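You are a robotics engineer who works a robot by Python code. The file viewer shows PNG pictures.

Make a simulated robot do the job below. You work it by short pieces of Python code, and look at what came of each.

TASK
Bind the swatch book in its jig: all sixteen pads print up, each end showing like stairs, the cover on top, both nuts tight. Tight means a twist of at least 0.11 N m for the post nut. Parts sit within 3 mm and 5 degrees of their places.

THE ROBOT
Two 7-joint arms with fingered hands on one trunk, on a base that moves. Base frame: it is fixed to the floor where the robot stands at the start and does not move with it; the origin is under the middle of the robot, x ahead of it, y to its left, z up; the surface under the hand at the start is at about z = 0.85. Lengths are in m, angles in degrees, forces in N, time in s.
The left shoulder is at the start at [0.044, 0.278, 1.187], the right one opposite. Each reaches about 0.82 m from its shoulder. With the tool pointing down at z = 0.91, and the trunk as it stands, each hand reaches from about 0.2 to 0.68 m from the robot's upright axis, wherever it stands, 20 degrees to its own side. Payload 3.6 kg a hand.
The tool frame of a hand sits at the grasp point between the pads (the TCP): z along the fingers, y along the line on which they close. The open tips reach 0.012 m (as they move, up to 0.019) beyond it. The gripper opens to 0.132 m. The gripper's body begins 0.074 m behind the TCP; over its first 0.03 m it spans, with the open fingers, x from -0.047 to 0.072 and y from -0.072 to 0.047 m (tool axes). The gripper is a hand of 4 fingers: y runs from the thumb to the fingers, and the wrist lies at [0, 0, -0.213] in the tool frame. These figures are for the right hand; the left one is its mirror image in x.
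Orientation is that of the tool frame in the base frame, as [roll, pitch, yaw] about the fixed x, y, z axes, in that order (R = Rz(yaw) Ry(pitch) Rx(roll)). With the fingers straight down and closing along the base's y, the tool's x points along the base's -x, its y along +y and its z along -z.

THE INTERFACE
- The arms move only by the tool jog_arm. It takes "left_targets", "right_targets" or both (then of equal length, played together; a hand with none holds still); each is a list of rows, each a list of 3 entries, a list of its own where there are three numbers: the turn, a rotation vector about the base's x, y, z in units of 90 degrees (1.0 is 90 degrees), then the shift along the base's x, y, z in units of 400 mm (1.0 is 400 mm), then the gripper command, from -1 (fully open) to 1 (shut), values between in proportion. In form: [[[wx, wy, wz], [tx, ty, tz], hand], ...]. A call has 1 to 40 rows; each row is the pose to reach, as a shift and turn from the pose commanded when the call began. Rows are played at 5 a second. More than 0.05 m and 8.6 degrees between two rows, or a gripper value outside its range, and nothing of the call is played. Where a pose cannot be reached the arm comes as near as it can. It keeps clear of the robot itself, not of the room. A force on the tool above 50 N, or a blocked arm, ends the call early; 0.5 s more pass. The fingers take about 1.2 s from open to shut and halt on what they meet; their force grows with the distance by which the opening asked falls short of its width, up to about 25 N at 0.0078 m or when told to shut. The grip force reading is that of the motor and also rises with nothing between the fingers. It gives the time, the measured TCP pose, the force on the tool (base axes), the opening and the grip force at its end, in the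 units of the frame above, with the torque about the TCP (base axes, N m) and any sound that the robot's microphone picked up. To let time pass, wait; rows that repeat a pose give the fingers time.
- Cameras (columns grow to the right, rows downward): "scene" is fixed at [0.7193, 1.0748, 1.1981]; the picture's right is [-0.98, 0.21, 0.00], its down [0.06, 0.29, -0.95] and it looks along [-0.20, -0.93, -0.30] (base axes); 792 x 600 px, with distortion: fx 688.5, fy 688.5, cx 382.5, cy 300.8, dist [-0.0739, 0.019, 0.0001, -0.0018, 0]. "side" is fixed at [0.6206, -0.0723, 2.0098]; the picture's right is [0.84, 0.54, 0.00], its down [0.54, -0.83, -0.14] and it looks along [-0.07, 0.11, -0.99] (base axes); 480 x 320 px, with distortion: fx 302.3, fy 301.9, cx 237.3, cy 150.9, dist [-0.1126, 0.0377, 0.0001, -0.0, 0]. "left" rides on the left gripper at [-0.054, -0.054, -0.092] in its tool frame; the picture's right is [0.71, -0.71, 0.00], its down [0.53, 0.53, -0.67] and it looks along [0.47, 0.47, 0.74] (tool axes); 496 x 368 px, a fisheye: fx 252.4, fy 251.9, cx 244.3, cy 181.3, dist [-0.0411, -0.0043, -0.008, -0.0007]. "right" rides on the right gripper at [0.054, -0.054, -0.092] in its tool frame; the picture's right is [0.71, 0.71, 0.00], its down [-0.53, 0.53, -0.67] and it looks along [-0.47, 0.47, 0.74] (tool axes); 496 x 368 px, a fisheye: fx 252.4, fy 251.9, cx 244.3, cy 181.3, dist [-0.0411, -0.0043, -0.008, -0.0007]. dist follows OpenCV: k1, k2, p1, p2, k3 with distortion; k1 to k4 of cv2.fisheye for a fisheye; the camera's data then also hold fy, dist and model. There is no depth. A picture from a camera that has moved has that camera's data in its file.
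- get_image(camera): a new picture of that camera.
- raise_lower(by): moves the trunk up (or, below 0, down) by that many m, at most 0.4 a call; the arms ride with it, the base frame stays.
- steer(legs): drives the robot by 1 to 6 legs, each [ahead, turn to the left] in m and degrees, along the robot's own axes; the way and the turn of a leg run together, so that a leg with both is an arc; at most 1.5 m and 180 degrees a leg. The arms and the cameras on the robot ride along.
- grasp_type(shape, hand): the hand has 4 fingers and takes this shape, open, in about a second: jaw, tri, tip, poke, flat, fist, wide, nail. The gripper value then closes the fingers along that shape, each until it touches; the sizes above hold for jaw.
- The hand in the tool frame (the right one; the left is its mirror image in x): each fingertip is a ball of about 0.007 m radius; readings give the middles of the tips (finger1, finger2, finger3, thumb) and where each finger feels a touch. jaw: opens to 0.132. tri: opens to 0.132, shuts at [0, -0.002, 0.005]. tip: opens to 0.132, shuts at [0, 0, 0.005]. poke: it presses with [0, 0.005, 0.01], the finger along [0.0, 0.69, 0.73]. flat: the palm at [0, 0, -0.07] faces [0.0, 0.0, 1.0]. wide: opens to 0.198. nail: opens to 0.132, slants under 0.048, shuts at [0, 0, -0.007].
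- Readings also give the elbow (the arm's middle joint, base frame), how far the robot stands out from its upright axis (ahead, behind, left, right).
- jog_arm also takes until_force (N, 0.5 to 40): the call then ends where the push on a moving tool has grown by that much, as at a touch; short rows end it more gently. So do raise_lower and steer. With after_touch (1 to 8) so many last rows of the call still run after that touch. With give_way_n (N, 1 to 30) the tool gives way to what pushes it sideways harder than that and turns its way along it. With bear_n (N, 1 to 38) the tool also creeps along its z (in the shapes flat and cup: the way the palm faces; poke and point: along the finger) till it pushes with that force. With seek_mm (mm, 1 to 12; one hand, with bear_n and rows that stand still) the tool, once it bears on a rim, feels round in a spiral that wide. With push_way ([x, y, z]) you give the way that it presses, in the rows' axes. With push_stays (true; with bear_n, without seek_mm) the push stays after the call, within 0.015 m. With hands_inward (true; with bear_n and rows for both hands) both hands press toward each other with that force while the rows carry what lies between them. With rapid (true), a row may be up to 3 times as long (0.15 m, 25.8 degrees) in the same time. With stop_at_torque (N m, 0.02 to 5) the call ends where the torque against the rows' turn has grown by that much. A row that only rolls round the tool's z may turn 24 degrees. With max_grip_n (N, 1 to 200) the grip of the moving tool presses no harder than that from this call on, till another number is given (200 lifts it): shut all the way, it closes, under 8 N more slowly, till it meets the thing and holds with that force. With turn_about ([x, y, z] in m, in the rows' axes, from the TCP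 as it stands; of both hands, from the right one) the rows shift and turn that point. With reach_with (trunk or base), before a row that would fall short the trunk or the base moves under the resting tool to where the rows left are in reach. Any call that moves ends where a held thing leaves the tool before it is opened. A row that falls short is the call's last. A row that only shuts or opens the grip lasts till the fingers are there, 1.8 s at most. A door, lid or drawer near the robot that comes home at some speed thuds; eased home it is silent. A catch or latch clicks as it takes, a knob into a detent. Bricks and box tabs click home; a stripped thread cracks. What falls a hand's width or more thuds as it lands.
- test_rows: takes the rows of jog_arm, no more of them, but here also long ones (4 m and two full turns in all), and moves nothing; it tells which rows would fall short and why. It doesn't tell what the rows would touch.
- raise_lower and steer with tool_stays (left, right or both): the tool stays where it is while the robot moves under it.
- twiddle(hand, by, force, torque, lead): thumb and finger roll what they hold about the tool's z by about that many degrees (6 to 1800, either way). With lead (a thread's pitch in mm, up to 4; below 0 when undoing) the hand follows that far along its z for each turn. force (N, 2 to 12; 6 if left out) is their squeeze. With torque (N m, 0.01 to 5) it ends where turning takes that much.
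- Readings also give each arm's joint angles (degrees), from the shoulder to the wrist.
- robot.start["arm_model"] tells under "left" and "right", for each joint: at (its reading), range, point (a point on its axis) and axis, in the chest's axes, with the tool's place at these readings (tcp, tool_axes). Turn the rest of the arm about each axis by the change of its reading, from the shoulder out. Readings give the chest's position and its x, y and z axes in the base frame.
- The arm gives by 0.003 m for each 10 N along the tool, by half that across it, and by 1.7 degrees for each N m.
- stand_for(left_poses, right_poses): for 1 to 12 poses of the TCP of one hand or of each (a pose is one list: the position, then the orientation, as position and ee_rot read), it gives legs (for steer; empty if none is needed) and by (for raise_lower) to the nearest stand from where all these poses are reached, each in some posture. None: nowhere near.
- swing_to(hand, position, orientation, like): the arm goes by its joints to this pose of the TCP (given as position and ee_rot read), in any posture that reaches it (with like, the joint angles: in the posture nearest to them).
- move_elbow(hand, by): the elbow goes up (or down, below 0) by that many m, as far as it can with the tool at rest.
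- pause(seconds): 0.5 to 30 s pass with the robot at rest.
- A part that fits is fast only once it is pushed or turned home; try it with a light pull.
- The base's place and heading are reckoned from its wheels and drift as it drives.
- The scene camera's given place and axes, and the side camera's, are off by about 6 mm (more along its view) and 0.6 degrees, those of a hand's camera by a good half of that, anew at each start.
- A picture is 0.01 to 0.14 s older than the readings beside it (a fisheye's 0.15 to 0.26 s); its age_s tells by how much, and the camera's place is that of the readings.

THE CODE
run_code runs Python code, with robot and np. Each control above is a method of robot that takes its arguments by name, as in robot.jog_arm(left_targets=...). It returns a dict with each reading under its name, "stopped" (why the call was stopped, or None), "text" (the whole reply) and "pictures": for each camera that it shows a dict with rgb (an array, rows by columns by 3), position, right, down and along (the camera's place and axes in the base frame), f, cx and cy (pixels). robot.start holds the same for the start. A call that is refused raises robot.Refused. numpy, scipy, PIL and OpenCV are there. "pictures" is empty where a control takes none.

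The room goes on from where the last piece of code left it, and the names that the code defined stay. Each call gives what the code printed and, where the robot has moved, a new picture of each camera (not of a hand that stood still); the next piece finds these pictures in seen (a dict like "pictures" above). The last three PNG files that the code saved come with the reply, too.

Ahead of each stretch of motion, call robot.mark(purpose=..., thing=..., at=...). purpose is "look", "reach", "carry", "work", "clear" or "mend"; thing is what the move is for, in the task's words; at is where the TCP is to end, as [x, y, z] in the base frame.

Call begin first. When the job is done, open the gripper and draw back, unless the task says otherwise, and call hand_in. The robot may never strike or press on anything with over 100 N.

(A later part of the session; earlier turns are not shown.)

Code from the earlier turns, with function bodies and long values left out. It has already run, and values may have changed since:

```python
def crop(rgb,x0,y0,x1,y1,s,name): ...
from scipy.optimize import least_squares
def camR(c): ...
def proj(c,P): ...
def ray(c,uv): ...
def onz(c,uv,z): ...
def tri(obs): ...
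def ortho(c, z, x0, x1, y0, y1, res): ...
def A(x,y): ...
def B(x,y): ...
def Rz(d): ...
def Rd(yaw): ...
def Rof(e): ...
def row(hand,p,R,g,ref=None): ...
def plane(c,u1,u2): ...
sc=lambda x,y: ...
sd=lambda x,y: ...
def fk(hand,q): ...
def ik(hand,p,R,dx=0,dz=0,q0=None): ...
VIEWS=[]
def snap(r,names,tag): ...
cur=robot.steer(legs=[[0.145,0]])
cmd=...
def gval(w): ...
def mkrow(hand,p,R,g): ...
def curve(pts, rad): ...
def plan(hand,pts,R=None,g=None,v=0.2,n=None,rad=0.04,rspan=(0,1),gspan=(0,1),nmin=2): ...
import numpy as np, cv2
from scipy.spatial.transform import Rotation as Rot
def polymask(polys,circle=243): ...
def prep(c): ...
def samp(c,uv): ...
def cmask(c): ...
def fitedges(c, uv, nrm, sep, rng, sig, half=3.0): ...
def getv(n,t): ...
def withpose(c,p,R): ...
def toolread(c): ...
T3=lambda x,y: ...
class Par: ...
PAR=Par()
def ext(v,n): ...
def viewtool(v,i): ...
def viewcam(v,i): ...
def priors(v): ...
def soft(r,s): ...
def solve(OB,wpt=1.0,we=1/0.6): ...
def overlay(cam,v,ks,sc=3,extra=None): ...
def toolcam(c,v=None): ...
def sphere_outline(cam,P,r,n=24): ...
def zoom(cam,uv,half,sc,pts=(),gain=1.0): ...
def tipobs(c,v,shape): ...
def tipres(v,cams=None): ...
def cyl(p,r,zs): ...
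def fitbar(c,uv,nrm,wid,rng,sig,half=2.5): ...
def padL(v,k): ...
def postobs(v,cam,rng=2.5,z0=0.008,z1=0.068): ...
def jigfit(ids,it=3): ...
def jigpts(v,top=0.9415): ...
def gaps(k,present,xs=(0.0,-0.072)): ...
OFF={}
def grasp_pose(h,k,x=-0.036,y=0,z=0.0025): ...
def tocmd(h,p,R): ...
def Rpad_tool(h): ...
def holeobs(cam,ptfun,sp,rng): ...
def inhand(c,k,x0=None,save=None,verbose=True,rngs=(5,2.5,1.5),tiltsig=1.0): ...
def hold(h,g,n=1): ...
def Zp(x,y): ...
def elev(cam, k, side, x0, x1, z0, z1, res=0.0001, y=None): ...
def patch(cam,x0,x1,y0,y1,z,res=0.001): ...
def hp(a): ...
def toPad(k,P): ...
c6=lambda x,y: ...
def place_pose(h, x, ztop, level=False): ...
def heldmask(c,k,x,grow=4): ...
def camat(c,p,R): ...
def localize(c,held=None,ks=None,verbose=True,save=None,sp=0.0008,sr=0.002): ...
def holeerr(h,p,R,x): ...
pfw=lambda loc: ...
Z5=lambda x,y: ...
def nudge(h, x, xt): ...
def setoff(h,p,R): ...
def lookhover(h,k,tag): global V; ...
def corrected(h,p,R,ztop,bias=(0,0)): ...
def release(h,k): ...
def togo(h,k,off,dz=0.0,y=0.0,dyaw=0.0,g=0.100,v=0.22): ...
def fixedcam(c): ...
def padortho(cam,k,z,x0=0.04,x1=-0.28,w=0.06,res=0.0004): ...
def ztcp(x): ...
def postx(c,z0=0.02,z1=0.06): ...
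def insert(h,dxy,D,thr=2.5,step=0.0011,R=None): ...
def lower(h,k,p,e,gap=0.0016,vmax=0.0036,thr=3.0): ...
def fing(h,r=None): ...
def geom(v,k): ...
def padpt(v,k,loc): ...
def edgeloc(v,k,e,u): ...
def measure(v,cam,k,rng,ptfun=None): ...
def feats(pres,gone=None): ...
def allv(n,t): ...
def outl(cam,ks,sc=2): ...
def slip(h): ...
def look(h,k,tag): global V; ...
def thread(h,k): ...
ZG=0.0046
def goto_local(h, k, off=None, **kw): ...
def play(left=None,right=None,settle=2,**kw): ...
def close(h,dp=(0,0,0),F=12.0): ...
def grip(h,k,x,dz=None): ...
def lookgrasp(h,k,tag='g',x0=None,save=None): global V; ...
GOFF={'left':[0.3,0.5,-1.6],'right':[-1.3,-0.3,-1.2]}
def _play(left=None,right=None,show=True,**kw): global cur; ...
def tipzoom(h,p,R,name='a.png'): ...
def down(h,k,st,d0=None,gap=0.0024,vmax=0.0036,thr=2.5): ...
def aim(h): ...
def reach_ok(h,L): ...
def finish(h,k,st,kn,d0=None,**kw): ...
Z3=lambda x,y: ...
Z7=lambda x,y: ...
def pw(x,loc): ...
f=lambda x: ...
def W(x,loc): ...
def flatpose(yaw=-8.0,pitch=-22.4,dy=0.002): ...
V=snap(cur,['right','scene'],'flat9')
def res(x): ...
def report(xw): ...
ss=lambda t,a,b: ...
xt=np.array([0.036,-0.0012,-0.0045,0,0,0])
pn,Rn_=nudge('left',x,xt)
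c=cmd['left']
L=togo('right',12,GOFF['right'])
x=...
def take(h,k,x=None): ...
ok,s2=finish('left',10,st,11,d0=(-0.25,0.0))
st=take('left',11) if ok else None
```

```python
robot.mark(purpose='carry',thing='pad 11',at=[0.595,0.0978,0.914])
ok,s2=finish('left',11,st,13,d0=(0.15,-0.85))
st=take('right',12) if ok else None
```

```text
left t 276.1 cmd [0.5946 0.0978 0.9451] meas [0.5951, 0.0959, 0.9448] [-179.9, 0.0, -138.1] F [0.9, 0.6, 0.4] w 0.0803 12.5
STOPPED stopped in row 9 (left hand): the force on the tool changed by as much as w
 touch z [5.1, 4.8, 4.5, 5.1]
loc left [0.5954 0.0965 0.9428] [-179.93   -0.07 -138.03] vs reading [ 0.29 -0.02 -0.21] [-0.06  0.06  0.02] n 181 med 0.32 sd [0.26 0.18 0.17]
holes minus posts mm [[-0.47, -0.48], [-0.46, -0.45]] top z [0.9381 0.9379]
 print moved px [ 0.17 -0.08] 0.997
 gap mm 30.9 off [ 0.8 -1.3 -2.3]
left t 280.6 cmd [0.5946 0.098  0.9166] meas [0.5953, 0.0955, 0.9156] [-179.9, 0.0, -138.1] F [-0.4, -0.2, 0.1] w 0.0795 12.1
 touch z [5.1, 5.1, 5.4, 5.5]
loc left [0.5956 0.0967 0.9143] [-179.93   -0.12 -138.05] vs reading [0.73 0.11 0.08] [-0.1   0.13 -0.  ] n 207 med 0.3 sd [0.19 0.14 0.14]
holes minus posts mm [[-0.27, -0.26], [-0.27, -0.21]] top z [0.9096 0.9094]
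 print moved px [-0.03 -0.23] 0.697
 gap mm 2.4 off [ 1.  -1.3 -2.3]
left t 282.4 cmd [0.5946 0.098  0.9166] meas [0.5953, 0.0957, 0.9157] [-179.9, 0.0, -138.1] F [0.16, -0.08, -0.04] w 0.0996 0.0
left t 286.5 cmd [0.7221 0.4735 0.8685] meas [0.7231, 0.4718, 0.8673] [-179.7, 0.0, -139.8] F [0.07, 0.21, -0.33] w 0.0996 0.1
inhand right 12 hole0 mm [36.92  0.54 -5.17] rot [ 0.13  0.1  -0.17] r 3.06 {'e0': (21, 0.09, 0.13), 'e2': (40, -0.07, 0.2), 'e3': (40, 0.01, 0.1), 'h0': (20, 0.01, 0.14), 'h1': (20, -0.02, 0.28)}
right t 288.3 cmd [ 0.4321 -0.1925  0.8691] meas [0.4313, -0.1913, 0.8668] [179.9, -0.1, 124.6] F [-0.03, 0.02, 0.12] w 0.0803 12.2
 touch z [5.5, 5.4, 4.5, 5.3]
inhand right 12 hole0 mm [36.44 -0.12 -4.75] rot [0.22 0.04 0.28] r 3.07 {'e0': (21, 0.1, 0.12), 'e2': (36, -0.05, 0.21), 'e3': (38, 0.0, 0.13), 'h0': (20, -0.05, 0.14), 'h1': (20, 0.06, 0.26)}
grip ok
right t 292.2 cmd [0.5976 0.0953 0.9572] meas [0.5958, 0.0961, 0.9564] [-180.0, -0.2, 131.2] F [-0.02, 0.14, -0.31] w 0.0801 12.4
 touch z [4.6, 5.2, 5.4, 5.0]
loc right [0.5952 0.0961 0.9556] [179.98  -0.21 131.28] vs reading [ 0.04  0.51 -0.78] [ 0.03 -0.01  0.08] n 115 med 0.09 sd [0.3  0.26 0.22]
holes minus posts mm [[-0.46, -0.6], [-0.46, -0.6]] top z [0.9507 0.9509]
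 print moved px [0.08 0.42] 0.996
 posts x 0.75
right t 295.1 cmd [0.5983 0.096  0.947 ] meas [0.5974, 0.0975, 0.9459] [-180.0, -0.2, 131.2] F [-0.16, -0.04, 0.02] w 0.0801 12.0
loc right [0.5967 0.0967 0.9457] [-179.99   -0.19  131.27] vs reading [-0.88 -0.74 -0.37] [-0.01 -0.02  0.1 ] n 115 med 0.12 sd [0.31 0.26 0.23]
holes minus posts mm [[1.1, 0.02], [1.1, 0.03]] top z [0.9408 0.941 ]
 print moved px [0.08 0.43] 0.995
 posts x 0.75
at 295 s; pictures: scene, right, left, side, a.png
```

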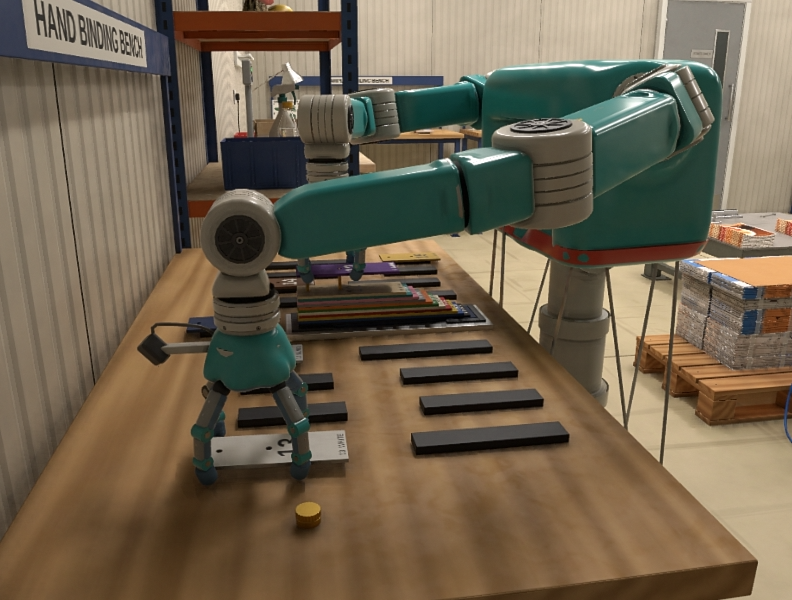

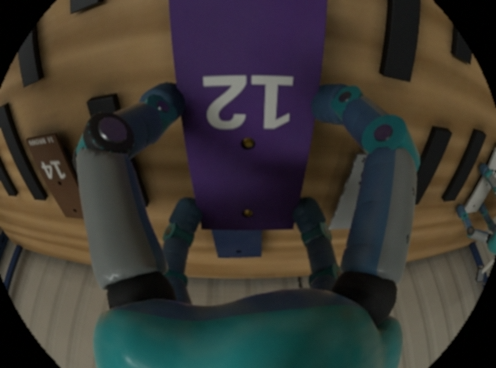

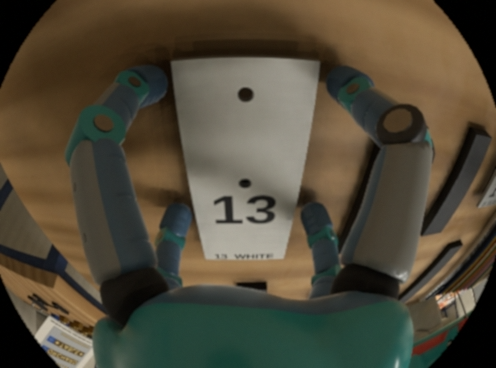

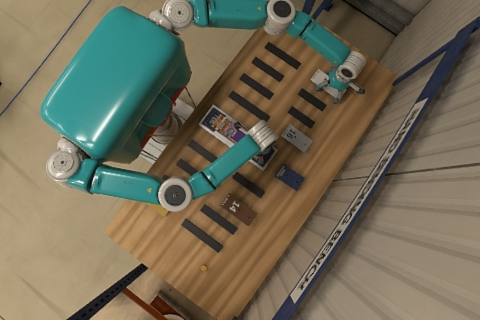

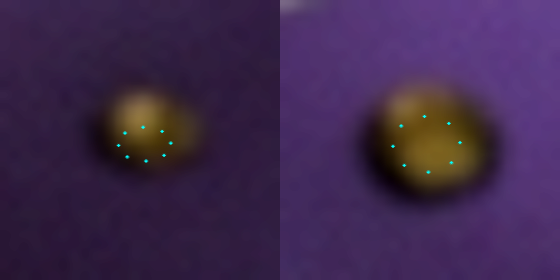

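```python
robot.mark(purpose='carry',thing='pad 12',at=[0.598,0.096,0.919])
ok,s2=finish('right',12,st,14,d0=(-0.4,0.0))
st=take('left',13) if ok else None
```

```text
right t 297.3 cmd [0.5979 0.096  0.9425] meas [0.5969, 0.096, 0.9422] [-180.0, -0.2, 131.2] F [0.7, -0.3, 1.6] w 0.0801 11.7
STOPPED stopped in row 9 (right hand): the force on the tool changed by as much as 
 touch z [5.1, 5.6, 5.0, 4.9]
loc right [0.5958 0.0968 0.9423] [179.98  -0.21 131.31] vs reading [-0.83  0.45  0.06] [ 0.08 -0.01  0.08] n 114 med 0.14 sd [0.32 0.26 0.24]
holes minus posts mm [[0.17, 0.13], [0.17, 0.11]] top z [0.9374 0.9376]
 print moved px [0.13 0.62] 0.995
 gap mm 26.2 off [-2.1  0.8 -0.2]
right t 301.4 cmd [0.5982 0.0961 0.9187] meas [0.5964, 0.0965, 0.9184] [-180.0, -0.2, 131.2] F [-0.3, -0.3, -0.8] w 0.08 11.5
 touch z [5.0, 5.2, 5.1, 5.1]
loc right [0.5961 0.0963 0.919 ] [-179.97   -0.27  131.4 ] vs reading [-0.16 -0.34  0.67] [0.09 0.03 0.21] n 134 med 0.15 sd [0.3  0.15 0.15]
holes minus posts mm [[0.51, -0.26], [0.51, -0.36]] top z [0.9142 0.9144]
 print moved px [0.1  0.39] 0.995
 gap mm 3.0 off [-2.1  0.3  0.4]
right t 303.0 cmd [0.5982 0.0961 0.9187] meas [0.5964, 0.0968, 0.9179] [-180.0, -0.2, 131.2] F [-0.25, -0.1, -0.02] w 0.1014 0.1
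right t 306.1 cmd [ 0.6813 -0.1318  0.8689] meas [0.6808, -0.1309, 0.8667] [-179.9, -0.2, 131.2] F [-0.31, 0.09, -0.11] w 0.1014 0.0
inhand left 13 hole0 mm [34.58  0.22 -3.06] rot [ 0.46 -0.17 -0.25] r 3.04 {'e0': (36, 0.11, 0.1), 'e1': (11, -0.18, 0.31), 'e2': (27, -0.09, 0.08), 'e3': (32, -0.05, 0.1), 'h0': (20, -0.05, 0.18), 'h1': (20, 0.29, 0.36)}
left t 307.2 cmd [0.7215 0.4737 0.87  ] meas [0.7235, 0.472, 0.8689] [-179.7, 0.0, -139.8] F [-0.2, -0.05, 0.36] w 0.0897 0.1
inhand left 13 hole0 mm [35.35 -0.84 -4.5 ] rot [ 0.55 -0.12 -0.3 ] r 3.03 {'e0': (36, 0.07, 0.34), 'e1': (14, -0.09, 0.39), 'e2': (30, -0.12, 0.12), 'e3': (32, -0.08, 0.13), 'h0': (20, -0.1, 0.15), 'h1': (20, 0.19, 0.33)}
 top -4.54
left t 308.6 cmd [0.7215 0.4737 0.87  ] meas [0.7234, 0.4722, 0.8689] [-179.7, 0.0, -139.8] F [0.15, -0.06, -0.07] w 0.0798 12.0
 touch z [4.5, 4.7, 4.9, 5.3]
inhand left 13 hole0 mm [34.76 -0.11 -4.1 ] rot [ 0.41 -0.17  0.32] r 3.05 {'e0': (36, 0.05, 0.17), 'e1': (10, -0.08, 0.36), 'e2': (28, -0.12, 0.14), 'e3': (30, -0.07, 0.18), 'h0': (20, -0.06, 0.12), 'h1': (20, 0.13, 0.29)}
grip ok
left t 312.5 cmd [0.5968 0.0981 0.9568] meas [0.5978, 0.0968, 0.9552] [-179.7, 0.0, -138.6] F [0.17, -0.09, -0.43] w 0.0795 12.1
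 touch z [4.9, 5.0, 5.1, 4.4]
loc left [0.5982 0.0968 0.954 ] [-179.63   -0.1  -138.65] vs reading [ 0.15 -0.53 -0.42] [-0.08  0.1  -0.01] n 198 med 0.29 sd [0.21 0.19 0.17]
holes minus posts mm [[0.89, 0.24], [0.89, 0.14]] top z [0.9501 0.9498]
 print moved px [-0.02 -0.54] 0.991
left t 314.9 cmd [0.5961 0.0978 0.9472] meas [0.5966, 0.0961, 0.945] [-179.6, 0.0, -138.6] F [0.0, 0.45, -0.18] w 0.0795 11.8
loc left [0.5975 0.0961 0.9445] [-179.6   -0.1 -138.7] vs reading [ 0.27 -0.13  0.41] [-0.03  0.11 -0.03] n 204 med 0.36 sd [0.21 0.2  0.16]
holes minus posts mm [[0.18, -0.48], [0.18, -0.54]] top z [0.9406 0.9402]
 print moved px [-0.03 -0.55] 0.992
at 315 s; pictures: scene, right, left, side, a.png
```

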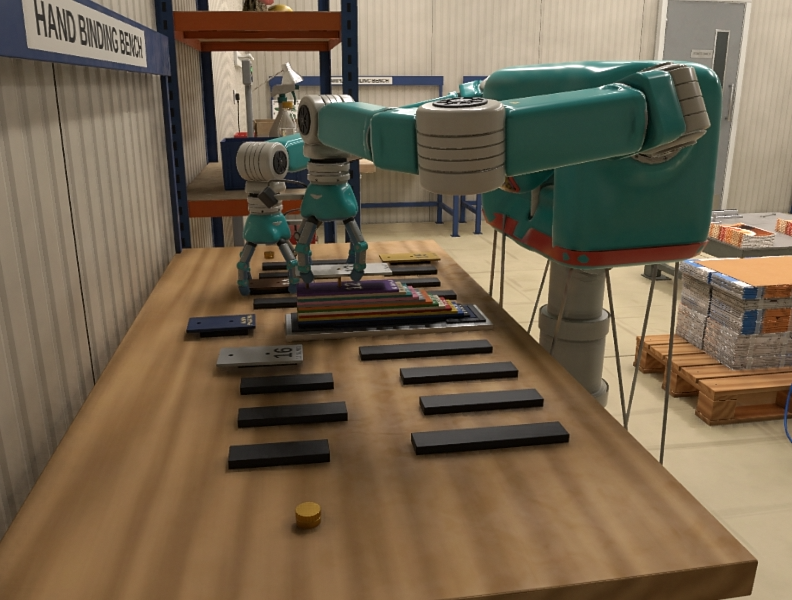

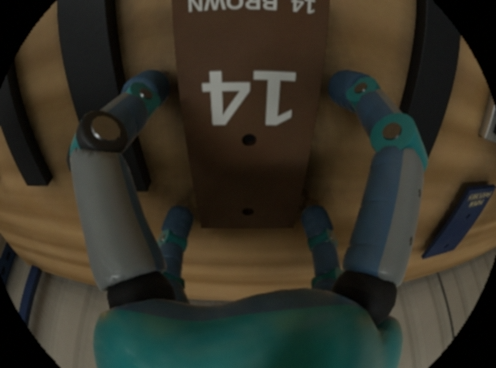

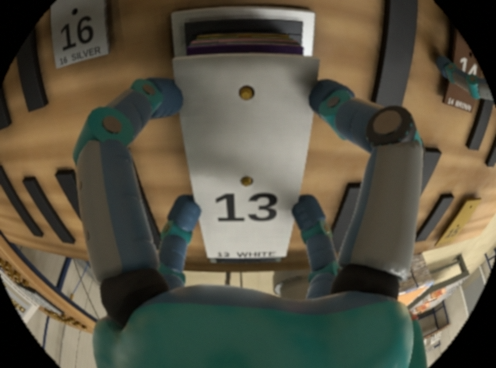

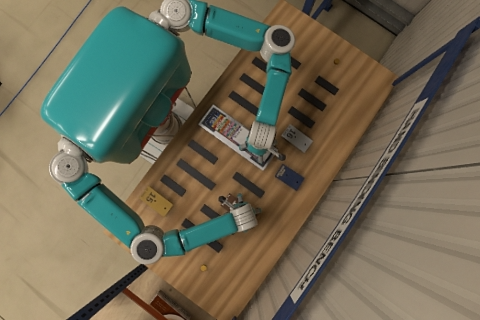

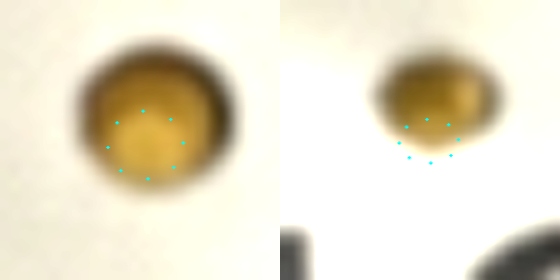

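```python
robot.mark(purpose='carry',thing='pad 13',at=[0.596,0.0978,0.923])
GOFF['left'][2]=-1.9
ok,s2=finish('left',13,st,16,d0=(0.0,0.0))
st=take('right',14) if ok else None
```

```text
left t 320.3 cmd [0.5961 0.0978 0.9239] meas [0.5953, 0.0964, 0.9236] [-179.7, 0.0, -138.6] F [0.4, 0.2, -0.2] w 0.0794 11.9
STOPPED stopped in row 20 (left hand): the force on the tool changed by as much as 
 touch z [5.4, 5.0, 4.4, 5.5]
loc left [0.5976 0.0962 0.9219] [-179.65   -0.14 -138.66] vs reading [ 1.16 -0.25 -0.49] [-0.03  0.09 -0.02] n 215 med 0.31 sd [0.16 0.16 0.15]
holes minus posts mm [[0.31, -0.3], [0.3, -0.39]] top z [0.9179 0.9176]
 print moved px [-0.33 -0.4 ] 0.805
 gap mm 2.7 off [ 1.5 -1.6 -2. ]
left t 321.8 cmd [0.5961 0.0978 0.9239] meas [0.5954, 0.0964, 0.9236] [-179.6, 0.0, -138.6] F [0.09, -0.05, 0.05] w 0.0999 0.1
left t 324.3 cmd [0.712  0.2182 0.869 ] meas [0.7142, 0.2167, 0.8685] [-179.6, 0.1, -139.7] F [-0.06, 0.43, -0.34] w 0.0999 0.0
inhand right 14 hole0 mm [34.27 -0.03 -4.27] rot [ 0.08 -0.07 -0.38] r 3.09 {'e0': (22, -0.07, 0.14), 'e2': (25, -0.01, 0.36), 'e3': (35, 0.04, 0.19), 'h0': (20, -0.02, 0.14), 'h1': (20, 0.02, 0.28)}
right t 326.1 cmd [ 0.6813 -0.1318  0.8689] meas [0.6794, -0.1298, 0.8676] [-180.0, -0.2, 131.2] F [0.0, -0.04, 0.05] w 0.0807 11.9
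 touch z [5.4, 4.7, 5.5, 4.4]
inhand right 14 hole0 mm [33.62 -0.22 -4.09] rot [ 0.35 -0.    0.31] r 3.18 {'e0': (21, -0.11, 0.25), 'e2': (22, -0.06, 0.4), 'e3': (35, 0.06, 0.25), 'h0': (20, -0.04, 0.22), 'h1': (20, -0.02, 0.23)}
grip ok
right t 329.4 cmd [0.6007 0.0956 0.9569] meas [0.6001, 0.0976, 0.9542] [-180.0, -0.2, 131.2] F [0.05, 0.05, -0.7] w 0.0803 11.9
 touch z [4.6, 5.5, 5.4, 5.1]
loc right [0.5992 0.0983 0.9551] [-179.96   -0.25  131.27] vs reading [-1.14  0.32  0.15] [ 0.01 -0.01  0.07] n 78 med 0.14 sd [0.37 0.32 0.29]
holes minus posts mm [[0.72, 1.7], [0.72, 1.68]] top z [0.9509 0.951 ]
 print moved px [-0.12  0.29] 0.989
right t 331.7 cmd [0.6004 0.0944 0.9494] meas [0.5996, 0.0949, 0.9491] [-179.9, -0.2, 131.7] F [0.1, 0.3, 0.1] w 0.0803 12.0
STOPPED stopped in row 9 (right hand): the force on the tool changed by as much as 
loc right [0.5984 0.0961 0.9496] [-179.96   -0.24  131.74] vs reading [-0.83  1.07  0.07] [0.06 0.   0.04] n 77 med 0.11 sd [0.34 0.32 0.3 ]
holes minus posts mm [[-0.01, -0.2], [-0.04, -0.61]] top z [0.9454 0.9456]
 print moved px [-0.12  0.39] 0.989
CHECK
at 332 s; pictures: scene, right, left, side, a.png
```

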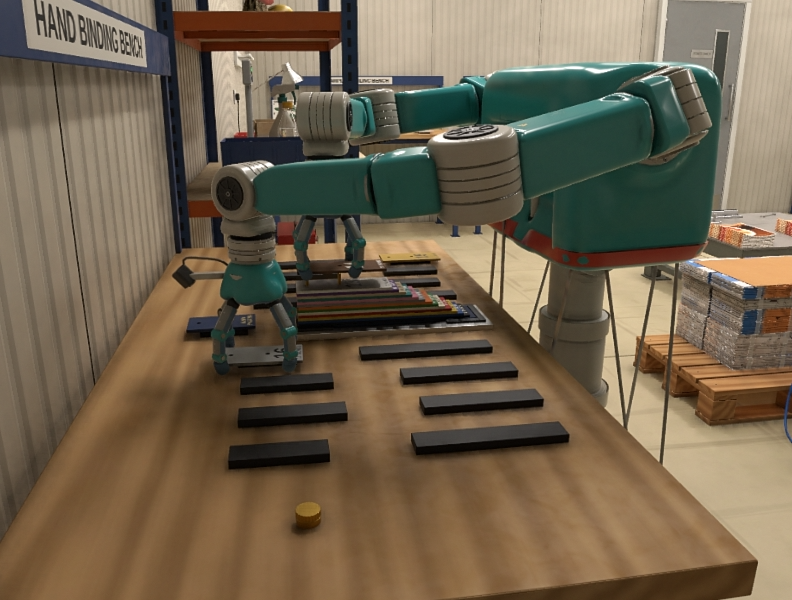

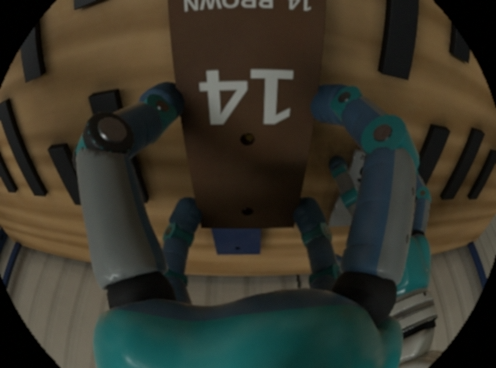

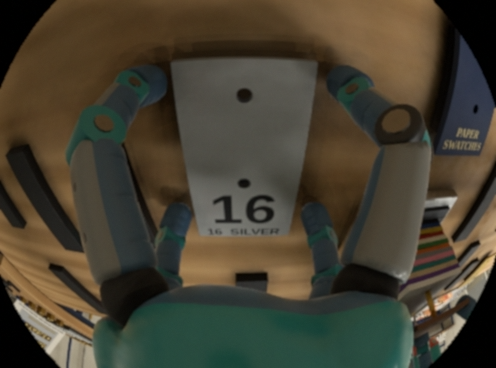

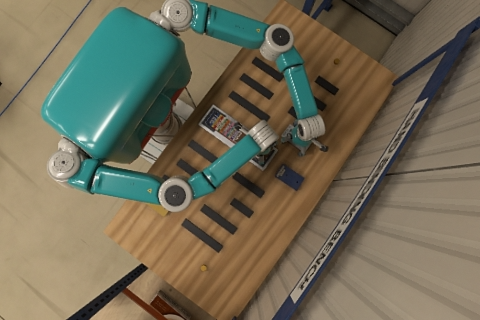

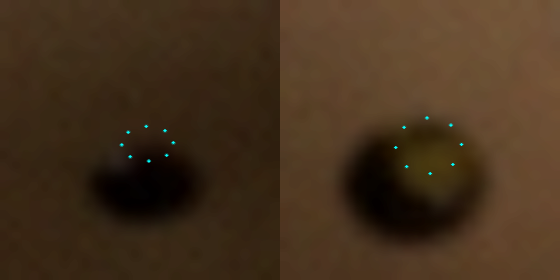

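```python
h='right'; k=14
robot.mark(purpose='carry',thing='pad 14',at=[0.6007,0.0948,0.927])
r=insert(h,np.array([0.0003,0.0003]),0.9455-0.9405,R=Rz(-0.4)@cmd[h]['R'],step=0.001)
p,R,e,Ph,sl=look(h,k,'i'); tipzoom(h,p,R); st=(p,R,e,Ph)
```

```text
right t 334.0 cmd [0.6007 0.0947 0.9444] meas [0.5987, 0.0953, 0.9431] [-180.0, -0.1, 131.1] F [0.58, -0.15, 0.06] w 0.0803 12.0
loc right [0.5985 0.0965 0.9441] [-179.97   -0.24  131.21] vs reading [-0.67  0.61  0.44] [0.05 0.02 0.05] n 80 med 0.11 sd [0.34 0.31 0.34]
holes minus posts mm [[0.03, -0.16], [0.03, -0.13]] top z [0.9399 0.94  ]
 print moved px [-0.23  0.4 ] 0.989
at 334 s; pictures: scene, right, side, a.png
```

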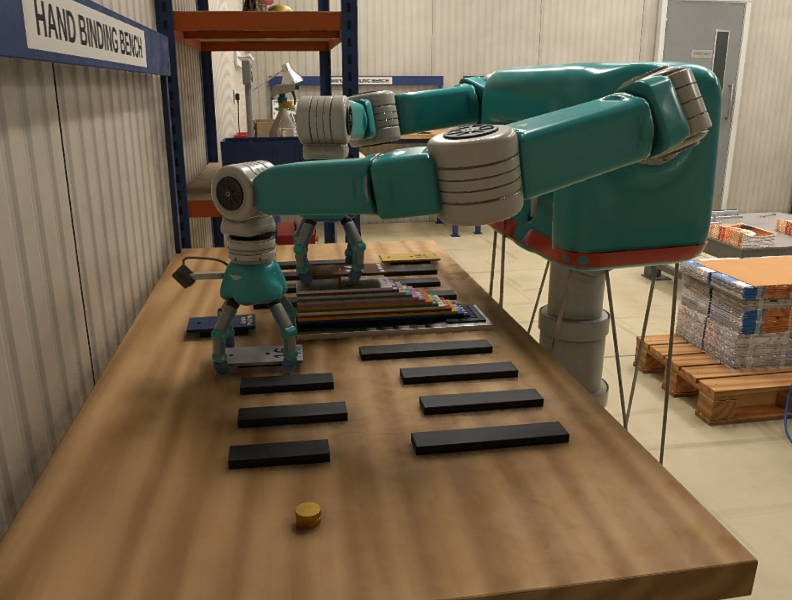

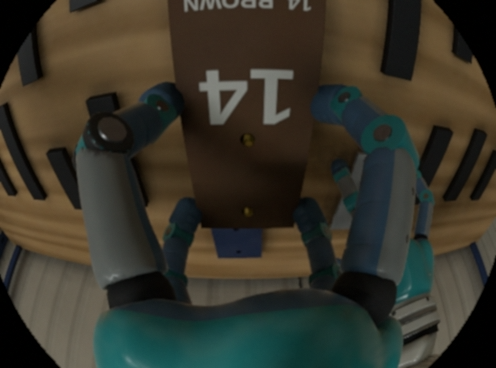

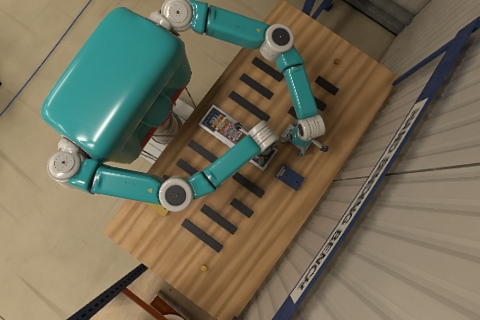

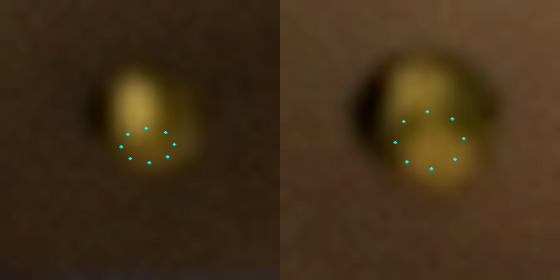

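```python
vs=[c for c in VIEWS if c['name']=='right' and c['tag'] in('g12','c12')]
for c in vs:
    p,R=toolread(c); Rn=Rpad_tool('right')
    # pad 12 as the reference in the same picture
    x12=inhand(c,12,x0=np.array([0.0368,0,-0.005,0.003,0,0,0]),verbose=False,rngs=(3,1.5),tiltsig=0.4)
    P15=padpt(PAR.v,15,[0,0,0])[0]; R15=Rz(np.degrees(PAR.v['pad',15][2]))
    x0=np.r_[Rn.T@R.T@(P15-p),Rot.from_matrix(Rn.T@R.T@R15).as_rotvec()]
    x15=inhand(c,15,x0=x0,rngs=(5,2.5,1.5),tiltsig=0.1,save='a.png')
    for kk,xx in((12,x12),(15,x15)):
        print(kk,(p+R@Rn@xx[:3]).round(4),Rot.from_matrix(R@Rn@Rot.from_rotvec(xx[3:6]).as_matrix()).as_euler('xyz',degrees=True).round(2),PAR.v['pad',kk][:2],np.degrees(PAR.v['pad',kk][2]))
OFFs=dict(OFF)
OFF['right']=(np.array(GOFF['right'])*1e-3,OFF['right'][1]); p,R=tocmd('right',*grasp_pose('right',15,z=ZG)); p0=cmd['right']['p']; OFF['right']=OFFs['right']
L=plan('right',[np.r_[p0[:2],0.984],np.r_[p[:2],0.96],p],R,gval(0.1),v=0.22,rad=[0.024,0.06],rspan=(0.35,0.8))
print(p,robot.test_rows(right_targets=[mkrow('right',*x) for x in L])['text'])
```

```text
inhand right 15 hole0 mm [ 14.47 -81.33  -4.51] rot [-0.16  0.01  6.75] r 3.0 {'e0': (1, 0.0, 0.0), 'e2': (32, -0.0, 0.08), 'e3': (19, 0.03, 0.21)}
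12 [ 0.4674 -0.1977  0.8622] [  0.34   0.1  -10.52] [ 0.4655 -0.198 ] -10.38437267378924
15 [ 0.4307 -0.2742  0.8625] [-0.    0.01 -3.6 ] [ 0.4312 -0.2743] -4.917857788726917
inhand right 15 hole0 mm [ 14.35 -81.21  -4.46] rot [-0.15  0.    6.78] r 3.0 {'e0': (1, 0.0, 0.0), 'e2': (32, -0.0, 0.09), 'e3': (19, 0.02, 0.22)}
12 [ 0.4675 -0.1978  0.862 ] [  0.25   0.12 -10.52] [ 0.4655 -0.198 ] -10.38437267378924
15 [ 0.4306 -0.2742  0.8625] [-0.    0.01 -3.57] [ 0.4312 -0.2743] -4.917857788726917
inhand right 15 hole0 mm [ 14.5  -81.26  -4.49] rot [-0.15  0.01  6.78] r 3.0 {'e0': (1, 0.0, 0.0), 'e2': (30, -0.0, 0.09), 'e3': (19, 0.07, 0.24)}
12 [ 0.4669 -0.1983  0.8623] [  0.32   0.05 -10.07] [ 0.4655 -0.198 ] -10.38437267378924
15 [ 0.4308 -0.2742  0.8624] [ 0.    0.01 -3.57] [ 0.4312 -0.2743] -4.917857788726917
[ 0.3974 -0.2722  0.8691] right hand would fall short: row 13, 14, 15, 16, 17, 18 (row 13: joint 4, 6 at its end (1 is at the shoulder); short by 0.019 m and 0.0 degrees; the last pose is in reach with the trunk moved by -0.05 m; with reach_with the robot looks for a place from which the rows are in reach)
right fingertips at the last pose, as now bent (base frame): [[0.366, -0.236, 0.864], [0.431, -0.241, 0.864], [0.426, -0.307, 0.864], [0.359, -0.302, 0.864]]
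at 334 s; pictures: scene, side, a.png
```

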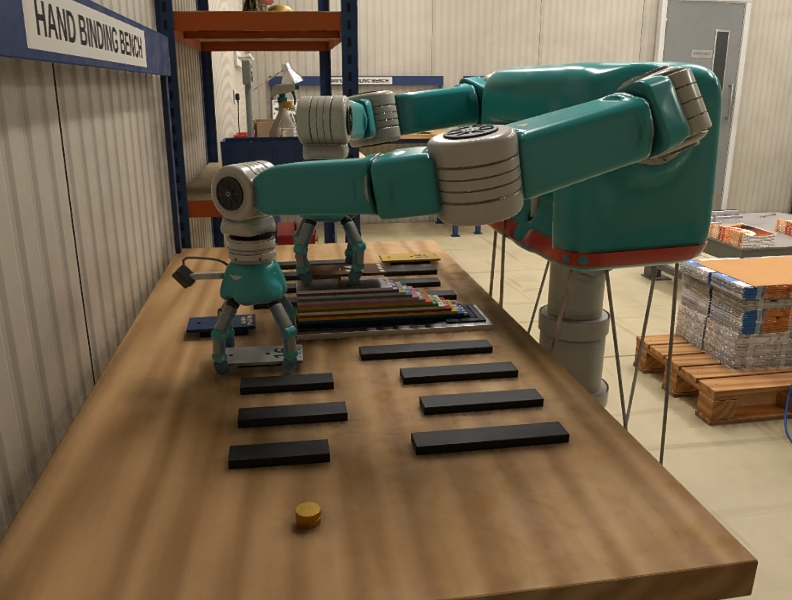

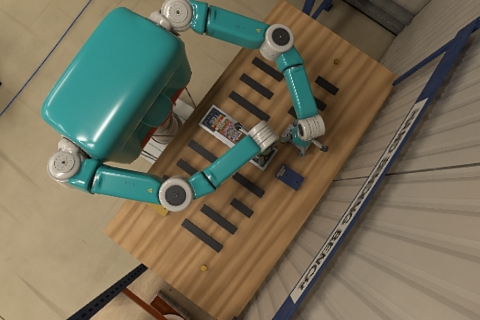

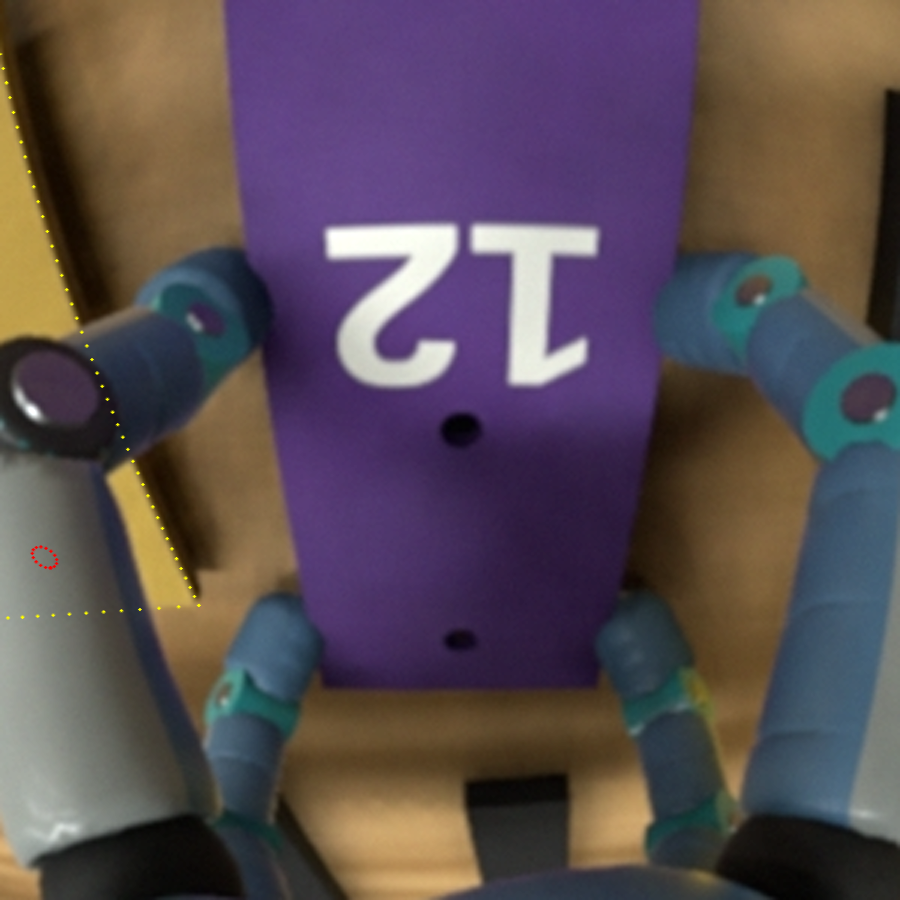

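```python
PAR.v['pad',15][:]=[0.4290,-0.2745,np.radians(-3.5)] if len(PAR.v['pad',15])==3 else PAR.v['pad',15]
print(PAR.v['pad',15])
def P6(p,R): return [float(a) for a in p]+[float(a) for a in Rot.from_matrix(R).as_euler('xyz',degrees=True)]
def both(p,R,dzs=(0,0.09)): return [P6(p+[0,0,dz],R) for dz in dzs]
jl=place_pose('left',np.array([0.036,0,-0.0045,0,0,0]),0.93); jr=place_pose('right',np.array([0.036,0,-0.0045,0,0,0]),0.93)
Lp=both(*grasp_pose('left',16,z=ZG))+both(*grasp_pose('left',17,z=ZG))+both(*jl,dzs=(0,0.05))+both(np.array([0.683,0.583,0.855]),Rd(-135),dzs=(0,0.06))
Rp_=both(*grasp_pose('right',15,z=ZG))+both(*jr,dzs=(0,0.05))+both(np.array([0.669,-0.382,0.855]),Rd(135),dzs=(0,0.06))
for a,b in ((Lp,Rp_),(None,Rp_),(Lp,None)):
    kw={}
    if a: kw['left_poses']=a
    if b: kw['right_poses']=b
    print(robot.stand_for(**kw)['text'])
am=robot.start['arm_model']; print(am['right'])
print(cur['text'])
cs=fixedcam(V['scene'])
for uv in [(600,262),(520,240),(500,226),(700,255)]:
    d=ray(cs,uv)[0]
    print(uv,[(cs['position']+d*(y-cs['position'][1])/d[1]).round(3).tolist() for y in (0.18,0.1,0,-0.1)])
print([onz(cs,uv,0.848) for uv in [(757,562),(440,242),(600,405)]])
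```

```text
[ 0.429  -0.2745 -0.0611]
legs: [[0.0, 45.0], [0.1061, 0.0], [0.0, -60.0]]
by: 0.0
legs: [[0.0, 71.6], [0.2372, 0.0], [0.0, -56.6]]
by: 0.0
legs: [[0.075, 0.0], [0.0, -15.0]]
by: 0.0
{'at': [84.45, 35.82, -55.03, 102.44, 92.9, -106.32, -6.7], 'range': [[-66.0, 170.0], [-23.0, 147.0], [-147.0, 147.0], [2.0, 144.0], [-164.0, 164.0], [-115.0, 115.0], [-172.0, 172.0]], 'point': [[0.0189, -0.2146, 0.0015], [0.0389, -0.2773, 0.0188], [0.1271, -0.3084, 0.0196], [0.3423, -0.3546, 0.0298], [0.3809, -0.2706, 0.0579], [0.4015, -0.0839, 0.1134], [0.4027, -0.0839, 0.0584]], 'axis': [[-0.0003, -0.9553, 0.2955], [-0.0958, -0.2941, -0.951], [0.9431, -0.3324, 0.0078], [-0.104, -0.2726, 0.9565], [0.1051, 0.9533, 0.2831], [0.993, -0.116, 0.0219], [0.022, -0.0003, -0.9998]], 'slides': [False, False, False, False, False, False, False], 'tcp': [0.4061, -0.0839, -0.0995], 'tool_axes': [[-0.9998, -0.0006, -0.022], [-0.0006, 1.0, -0.0003], [0.022, -0.0003, -0.9998]]}
clock: 334.0
left_position: [0.7143, 0.2167, 0.8688]
left_ee_rot: [-179.6, 0.1, -139.7]
left_force: [0.5, 0.7, -0.7]
left_mean force: [0.24, 0.34, 0.08]
left_wrist_torque: [0.03, 0.01, 0.01]
left_grip_width: 0.0999
left_gripper_force: 0.0
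left_shape: jaw
left_fingertips: [[-0.0564, 0.0002, 0.0061], [-0.0002, 0.0566, 0.0059], [0.0577, -0.0004, 0.0061], [0.0006, -0.0575, 0.0052]]
left_joint angles: [72.3, 38.3, -67.9, 66.5, -99.6, 84.2, -8.5]
left_elbow: [0.4765, 0.3865, 1.1132]
right_position: [0.5987, 0.0953, 0.9431]
right_ee_rot: [-180.0, -0.1, 131.1]
right_force: [0.1, -0.5, 0.3]
right_mean force: [0.58, -0.15, 0.06]
right_wrist_torque: [-0.01, -0.04, -0.02]
right_grip_width: 0.0803
right_gripper_force: 12.0
right_shape: jaw
right_fingertips: [[0.0468, 0.0001, 0.0059], [-0.0001, 0.0455, 0.005], [-0.0474, -0.0005, 0.0058], [0.0002, -0.048, 0.005]]
right_touch: [[0.043, -0.0032, 0.0054], [-0.0027, 0.0446, 0.0051], [-0.0435, 0.0032, 0.0048], [0.003, -0.0443, 0.0052]]
right_joint angles: [89.7, 1.3, -66.1, 57.1, 80.7, -93.0, 30.5]
right_elbow: [0.4826, -0.1663, 1.1495]
right joints allow a turn about the tool's z of: [140.0, -200.0]
trunk travel left (down, up): [-0.436, 0.239]
robot x, y, heading: [0.1455, -0.0, 0.1]
stands out: [0.676, 0.261, 0.454, 0.355]
chest position: [0.1504, -0.001, 1.159]
chest axes: [[0.9997, 0.0001, -0.0261], [-0.0001, 1.0, 0.0], [0.0261, 0.0, 0.9997]]
(600, 262) [[0.204, 0.18, 0.951], [0.158, 0.1, 0.929], [0.101, 0.0, 0.901], [0.044, -0.1, 0.874]]
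(520, 240) [[0.334, 0.18, 0.99], [0.3, 0.1, 0.971], [0.257, 0.0, 0.948], [0.215, -0.1, 0.925]]
(500, 226) [[0.365, 0.18, 1.011], [0.334, 0.1, 0.995], [0.295, 0.0, 0.974], [0.256, -0.1, 0.953]]
(700, 255) [[0.032, 0.18, 0.953], [-0.029, 0.1, 0.931], [-0.105, 0.0, 0.904], [-0.181, -0.1, 0.877]]
[array([[0.346 , 0.7147, 0.848 ]]), array([[ 0.2671, -0.4516,  0.848 ]]), array([[0.3296, 0.4306, 0.848 ]])]
at 334 s; pictures: scene, side
```

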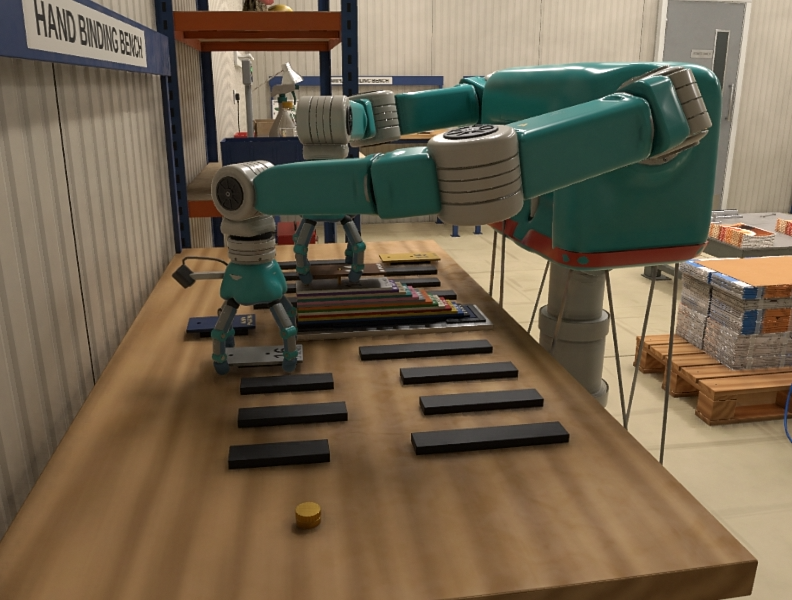

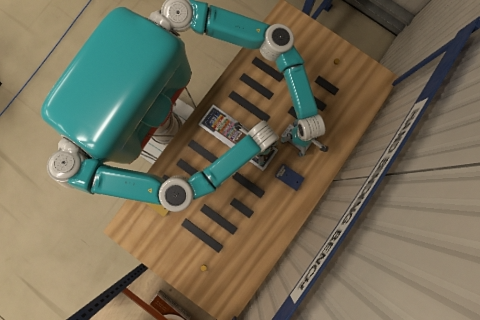

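```python
from scipy.optimize import minimize
def fk(h,q):
    m=am[h]; p=np.array(m['tcp'],float); R=np.array(m['tool_axes'],float).T
    for j in range(6,-1,-1):
        Rj=Rot.from_rotvec(np.array(m['axis'][j])*np.radians(q[j]-m['at'][j])).as_matrix(); a=np.array(m['point'][j])
        p=a+Rj@(p-a); R=Rj@R
    return p,R
cp=np.array(cur['chest position']); cR=np.array(cur['chest axes']).T
for h in('left','right'):
    p,R=fk(h,cur[h+'_joint angles']); print(cp+cR@p,cur[h+'_position'],Rot.from_matrix(cR@R).as_euler('xyz',degrees=True))
def margin(h,p,R,turn=0,dx=0,dz=0,q0=None):
    b=np.array([0.1455,0,0]); Rb=Rz(turn); c=b+[dx,0,dz]+Rb@(cp-b); C=Rb@cR
    pt=C.T@(p-c); Rt=C.T@R; rg=np.array(am[h]['range'])
    def eq(z):
        a,B=fk(h,z[:7]); return np.r_[(a-pt)*1000,np.degrees(Rot.from_matrix(B@Rt.T).as_rotvec())]
    best=(-99,None)
    for s0 in ([q0] if q0 is not None else [cur[h+'_joint angles']]):
        s=least_squares(lambda q:np.r_[eq(q),0.01*(q-s0)],np.array(s0,float))
        if np.abs(eq(s.x)).max()>0.5: return (-90-np.abs(eq(s.x)).max().round(1),None)
        z=np.r_[s.x,0]
        s=minimize(lambda z:-z[7],z,constraints=[{'type':'eq','fun':eq},{'type':'ineq','fun':lambda z:np.r_[z[:7]-rg[:,0]-z[7],rg[:,1]-z[:7]-z[7]]}],method='SLSQP',options={'maxiter':80})
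        if np.abs(eq(s.x)).max()<0.5 and s.x[7]>best[0]: best=(round(s.x[7],1),s.x[:7].round(0).tolist())
    return best
p15,R15=grasp_pose('right',15,z=ZG); p17,R17=grasp_pose('left',17,z=ZG)
for kw in [{},{'dz':-0.05},{'dz':0.05},{'dz':0.1},{'turn':-4},{'turn':-6},{'turn':-8},{'turn':-6,'dz':-0.03}]:
    print(kw,'\n  15',margin('right',p15,R15,**kw),'\n  15up',margin('right',p15+[0.02,0.03,0.06],R15,**kw),'\n  cov',margin('left',p17,R17,**kw),'\n  nutR',margin('right',np.array([0.669,-0.382,0.855]),Rd(135),**kw),'\n  jigR',margin('right',*jr,**kw))
```

```text
[0.7132 0.2171 0.8694] [0.7143, 0.2167, 0.8688] [-179.6011    0.2419 -139.7425]
[0.5995 0.096  0.9459] [0.5987, 0.0953, 0.9431] [-179.9332   -0.236   131.0962]
{} 
  15 (np.float64(-1.9), [16.0, 49.0, -26.0, 146.0, 60.0, -117.0, 26.0]) 
  15up (np.float64(-1.2), [37.0, 52.0, -33.0, 145.0, 78.0, -116.0, 42.0]) 
  cov (np.float64(-92.4), None) 
  nutR (np.float64(50.2), [80.0, 63.0, -97.0, 78.0, 101.0, -65.0, -16.0]) 
  jigR (np.float64(27.0), [102.0, 4.0, -90.0, 58.0, 105.0, -77.0, 30.0])
{'dz': -0.05} 
  15 (np.float64(-5.0), [25.0, 52.0, -23.0, 149.0, 75.0, -120.0, 35.0]) 
  15up (np.float64(-75.4), [140.0, -49.0, -217.0, 146.0, -89.0, -88.0, 247.0]) 
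  cov (np.float64(-90.9), None) 
  nutR (np.float64(47.2), [87.0, 66.0, -100.0, 81.0, 105.0, -68.0, -16.0]) 
  jigR (np.float64(29.1), [108.0, 6.0, -90.0, 59.0, 111.0, -79.0, 29.0])
{'dz': 0.05} 
  15 (np.float64(3.0), [9.0, 47.0, -29.0, 141.0, 48.0, -112.0, 18.0]) 
  15up (np.float64(1.3), [28.0, 50.0, -36.0, 143.0, 65.0, -114.0, 35.0]) 
  cov (np.float64(-94.9), None) 
  nutR (np.float64(53.0), [73.0, 59.0, -94.0, 74.0, 97.0, -62.0, -17.0]) 
  jigR (np.float64(24.2), [96.0, 1.0, -90.0, 56.0, 99.0, -75.0, 30.0])
{'dz': 0.1} 
  15 (np.float64(9.4), [4.0, 44.0, -32.0, 135.0, 39.0, -106.0, 11.0]) 
  15up (np.float64(5.6), [21.0, 48.0, -39.0, 138.0, 53.0, -109.0, 28.0]) 
  cov (np.float64(-98.5), None) 
  nutR (np.float64(55.6), [67.0, 54.0, -91.0, 67.0, 94.0, -59.0, -19.0]) 
  jigR (np.float64(20.6), [89.0, -2.0, -90.0, 51.0, 94.0, -73.0, 28.0])
{'turn': -4} 
  15 (np.float64(1.5), [24.0, 50.0, -33.0, 142.0, 62.0, -113.0, 27.0]) 
  15up (np.float64(2.6), [43.0, 52.0, -39.0, 141.0, 78.0, -112.0, 40.0]) 
  cov (np.float64(29.0), [85.0, 15.0, -85.0, 31.0, -83.0, 78.0, -11.0]) 
  nutR (np.float64(49.3), [82.0, 55.0, -98.0, 72.0, 102.0, -66.0, -19.0]) 
  jigR (np.float64(20.4), [103.0, -3.0, -90.0, 50.0, 107.0, -78.0, 25.0])
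{'turn': -6} 
  15 (np.float64(3.3), [28.0, 50.0, -37.0, 141.0, 63.0, -112.0, 27.0]) 
  15up (np.float64(4.5), [47.0, 51.0, -43.0, 140.0, 78.0, -111.0, 39.0]) 
  cov (np.float64(37.7), [86.0, 21.0, -90.0, 40.0, -79.0, 76.0, -6.0]) 
  nutR (np.float64(48.9), [83.0, 51.0, -98.0, 68.0, 104.0, -66.0, -21.0]) 
  jigR (np.float64(16.8), [104.0, -6.0, -90.0, 45.0, 108.0, -79.0, 22.0])
{'turn': -8} 
  15 (np.float64(5.1), [31.0, 50.0, -40.0, 139.0, 64.0, -110.0, 26.0]) 
  15up (np.float64(6.4), [50.0, 51.0, -46.0, 138.0, 78.0, -109.0, 38.0]) 
  cov (np.float64(44.3), [89.0, 25.0, -100.0, 46.0, -70.0, 71.0, -4.0]) 
  nutR (np.float64(48.4), [84.0, 47.0, -99.0, 64.0, 105.0, -67.0, -23.0]) 
  jigR (np.float64(12.9), [105.0, -10.0, -90.0, 40.0, 109.0, -79.0, 18.0])
{'turn': -6, 'dz': -0.03} 
  15 (np.float64(1.4), [32.0, 52.0, -35.0, 143.0, 70.0, -114.0, 31.0]) 
  15up (np.float64(3.9), [52.0, 53.0, -41.0, 140.0, 85.0, -111.0, 42.0]) 
  cov (np.float64(40.8), [92.0, 23.0, -99.0, 43.0, -69.0, 74.0, -6.0]) 
  nutR (np.float64(47.2), [87.0, 53.0, -100.0, 70.0, 106.0, -68.0, -21.0]) 
  jigR (np.float64(18.3), [108.0, -5.0, -90.0, 46.0, 111.0, -80.0, 21.0])
at 334 s; pictures: none, as the robot has not moved
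```

```python
robot.mark(purpose='carry',thing='pad 14',at=[0.601,0.0948,0.926])
ok,s2=down('right',14,st,d0=(0.35,0.15)); print(ok)
```

```text
right t 336.0 cmd [0.6011 0.0948 0.9428] meas [0.6, 0.0966, 0.9425] [-180.0, -0.1, 131.1] F [-0.7, -0.2, 1.1] w 0.0803 12.6
STOPPED stopped in row 8 (right hand): the force on the tool changed by as much as 
 touch z [5.3, 5.0, 4.6, 5.4]
loc right [0.5986 0.0971 0.9419] [-179.97   -0.25  131.22] vs reading [-1.25  0.02 -0.23] [0.02 0.01 0.08] n 77 med 0.11 sd [0.39 0.31 0.38]
holes minus posts mm [[0.18, 0.47], [0.18, 0.49]] top z [0.9376 0.9378]
 print moved px [-0.14  0.22] 0.989
 gap mm 18.4 off [-2.5  2.2 -0.9]
right t 339.9 cmd [0.6013 0.0946 0.9253] meas [0.6009, 0.0963, 0.925] [-180.0, -0.2, 131.1] F [0.0, -0.6, 1.9] w 0.0796 12.2
STOPPED stopped in row 16 (right hand): the force on the tool changed by as much as
 touch z [5.3, 5.0, 4.5, 5.5]
loc right [0.599  0.0961 0.9253] [-179.99   -0.3   131.24] vs reading [-1.33 -0.03 -0.22] [0.05 0.03 0.07] n 83 med 0.13 sd [0.36 0.28 0.34]
holes minus posts mm [[0.55, -0.48], [0.55, -0.47]] top z [0.9211 0.9213]
 print moved px [0.09 0.17] 0.989
 gap mm 1.9 off [-2.3  1.5  0. ]
True
at 340 s; pictures: scene, right, side
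```

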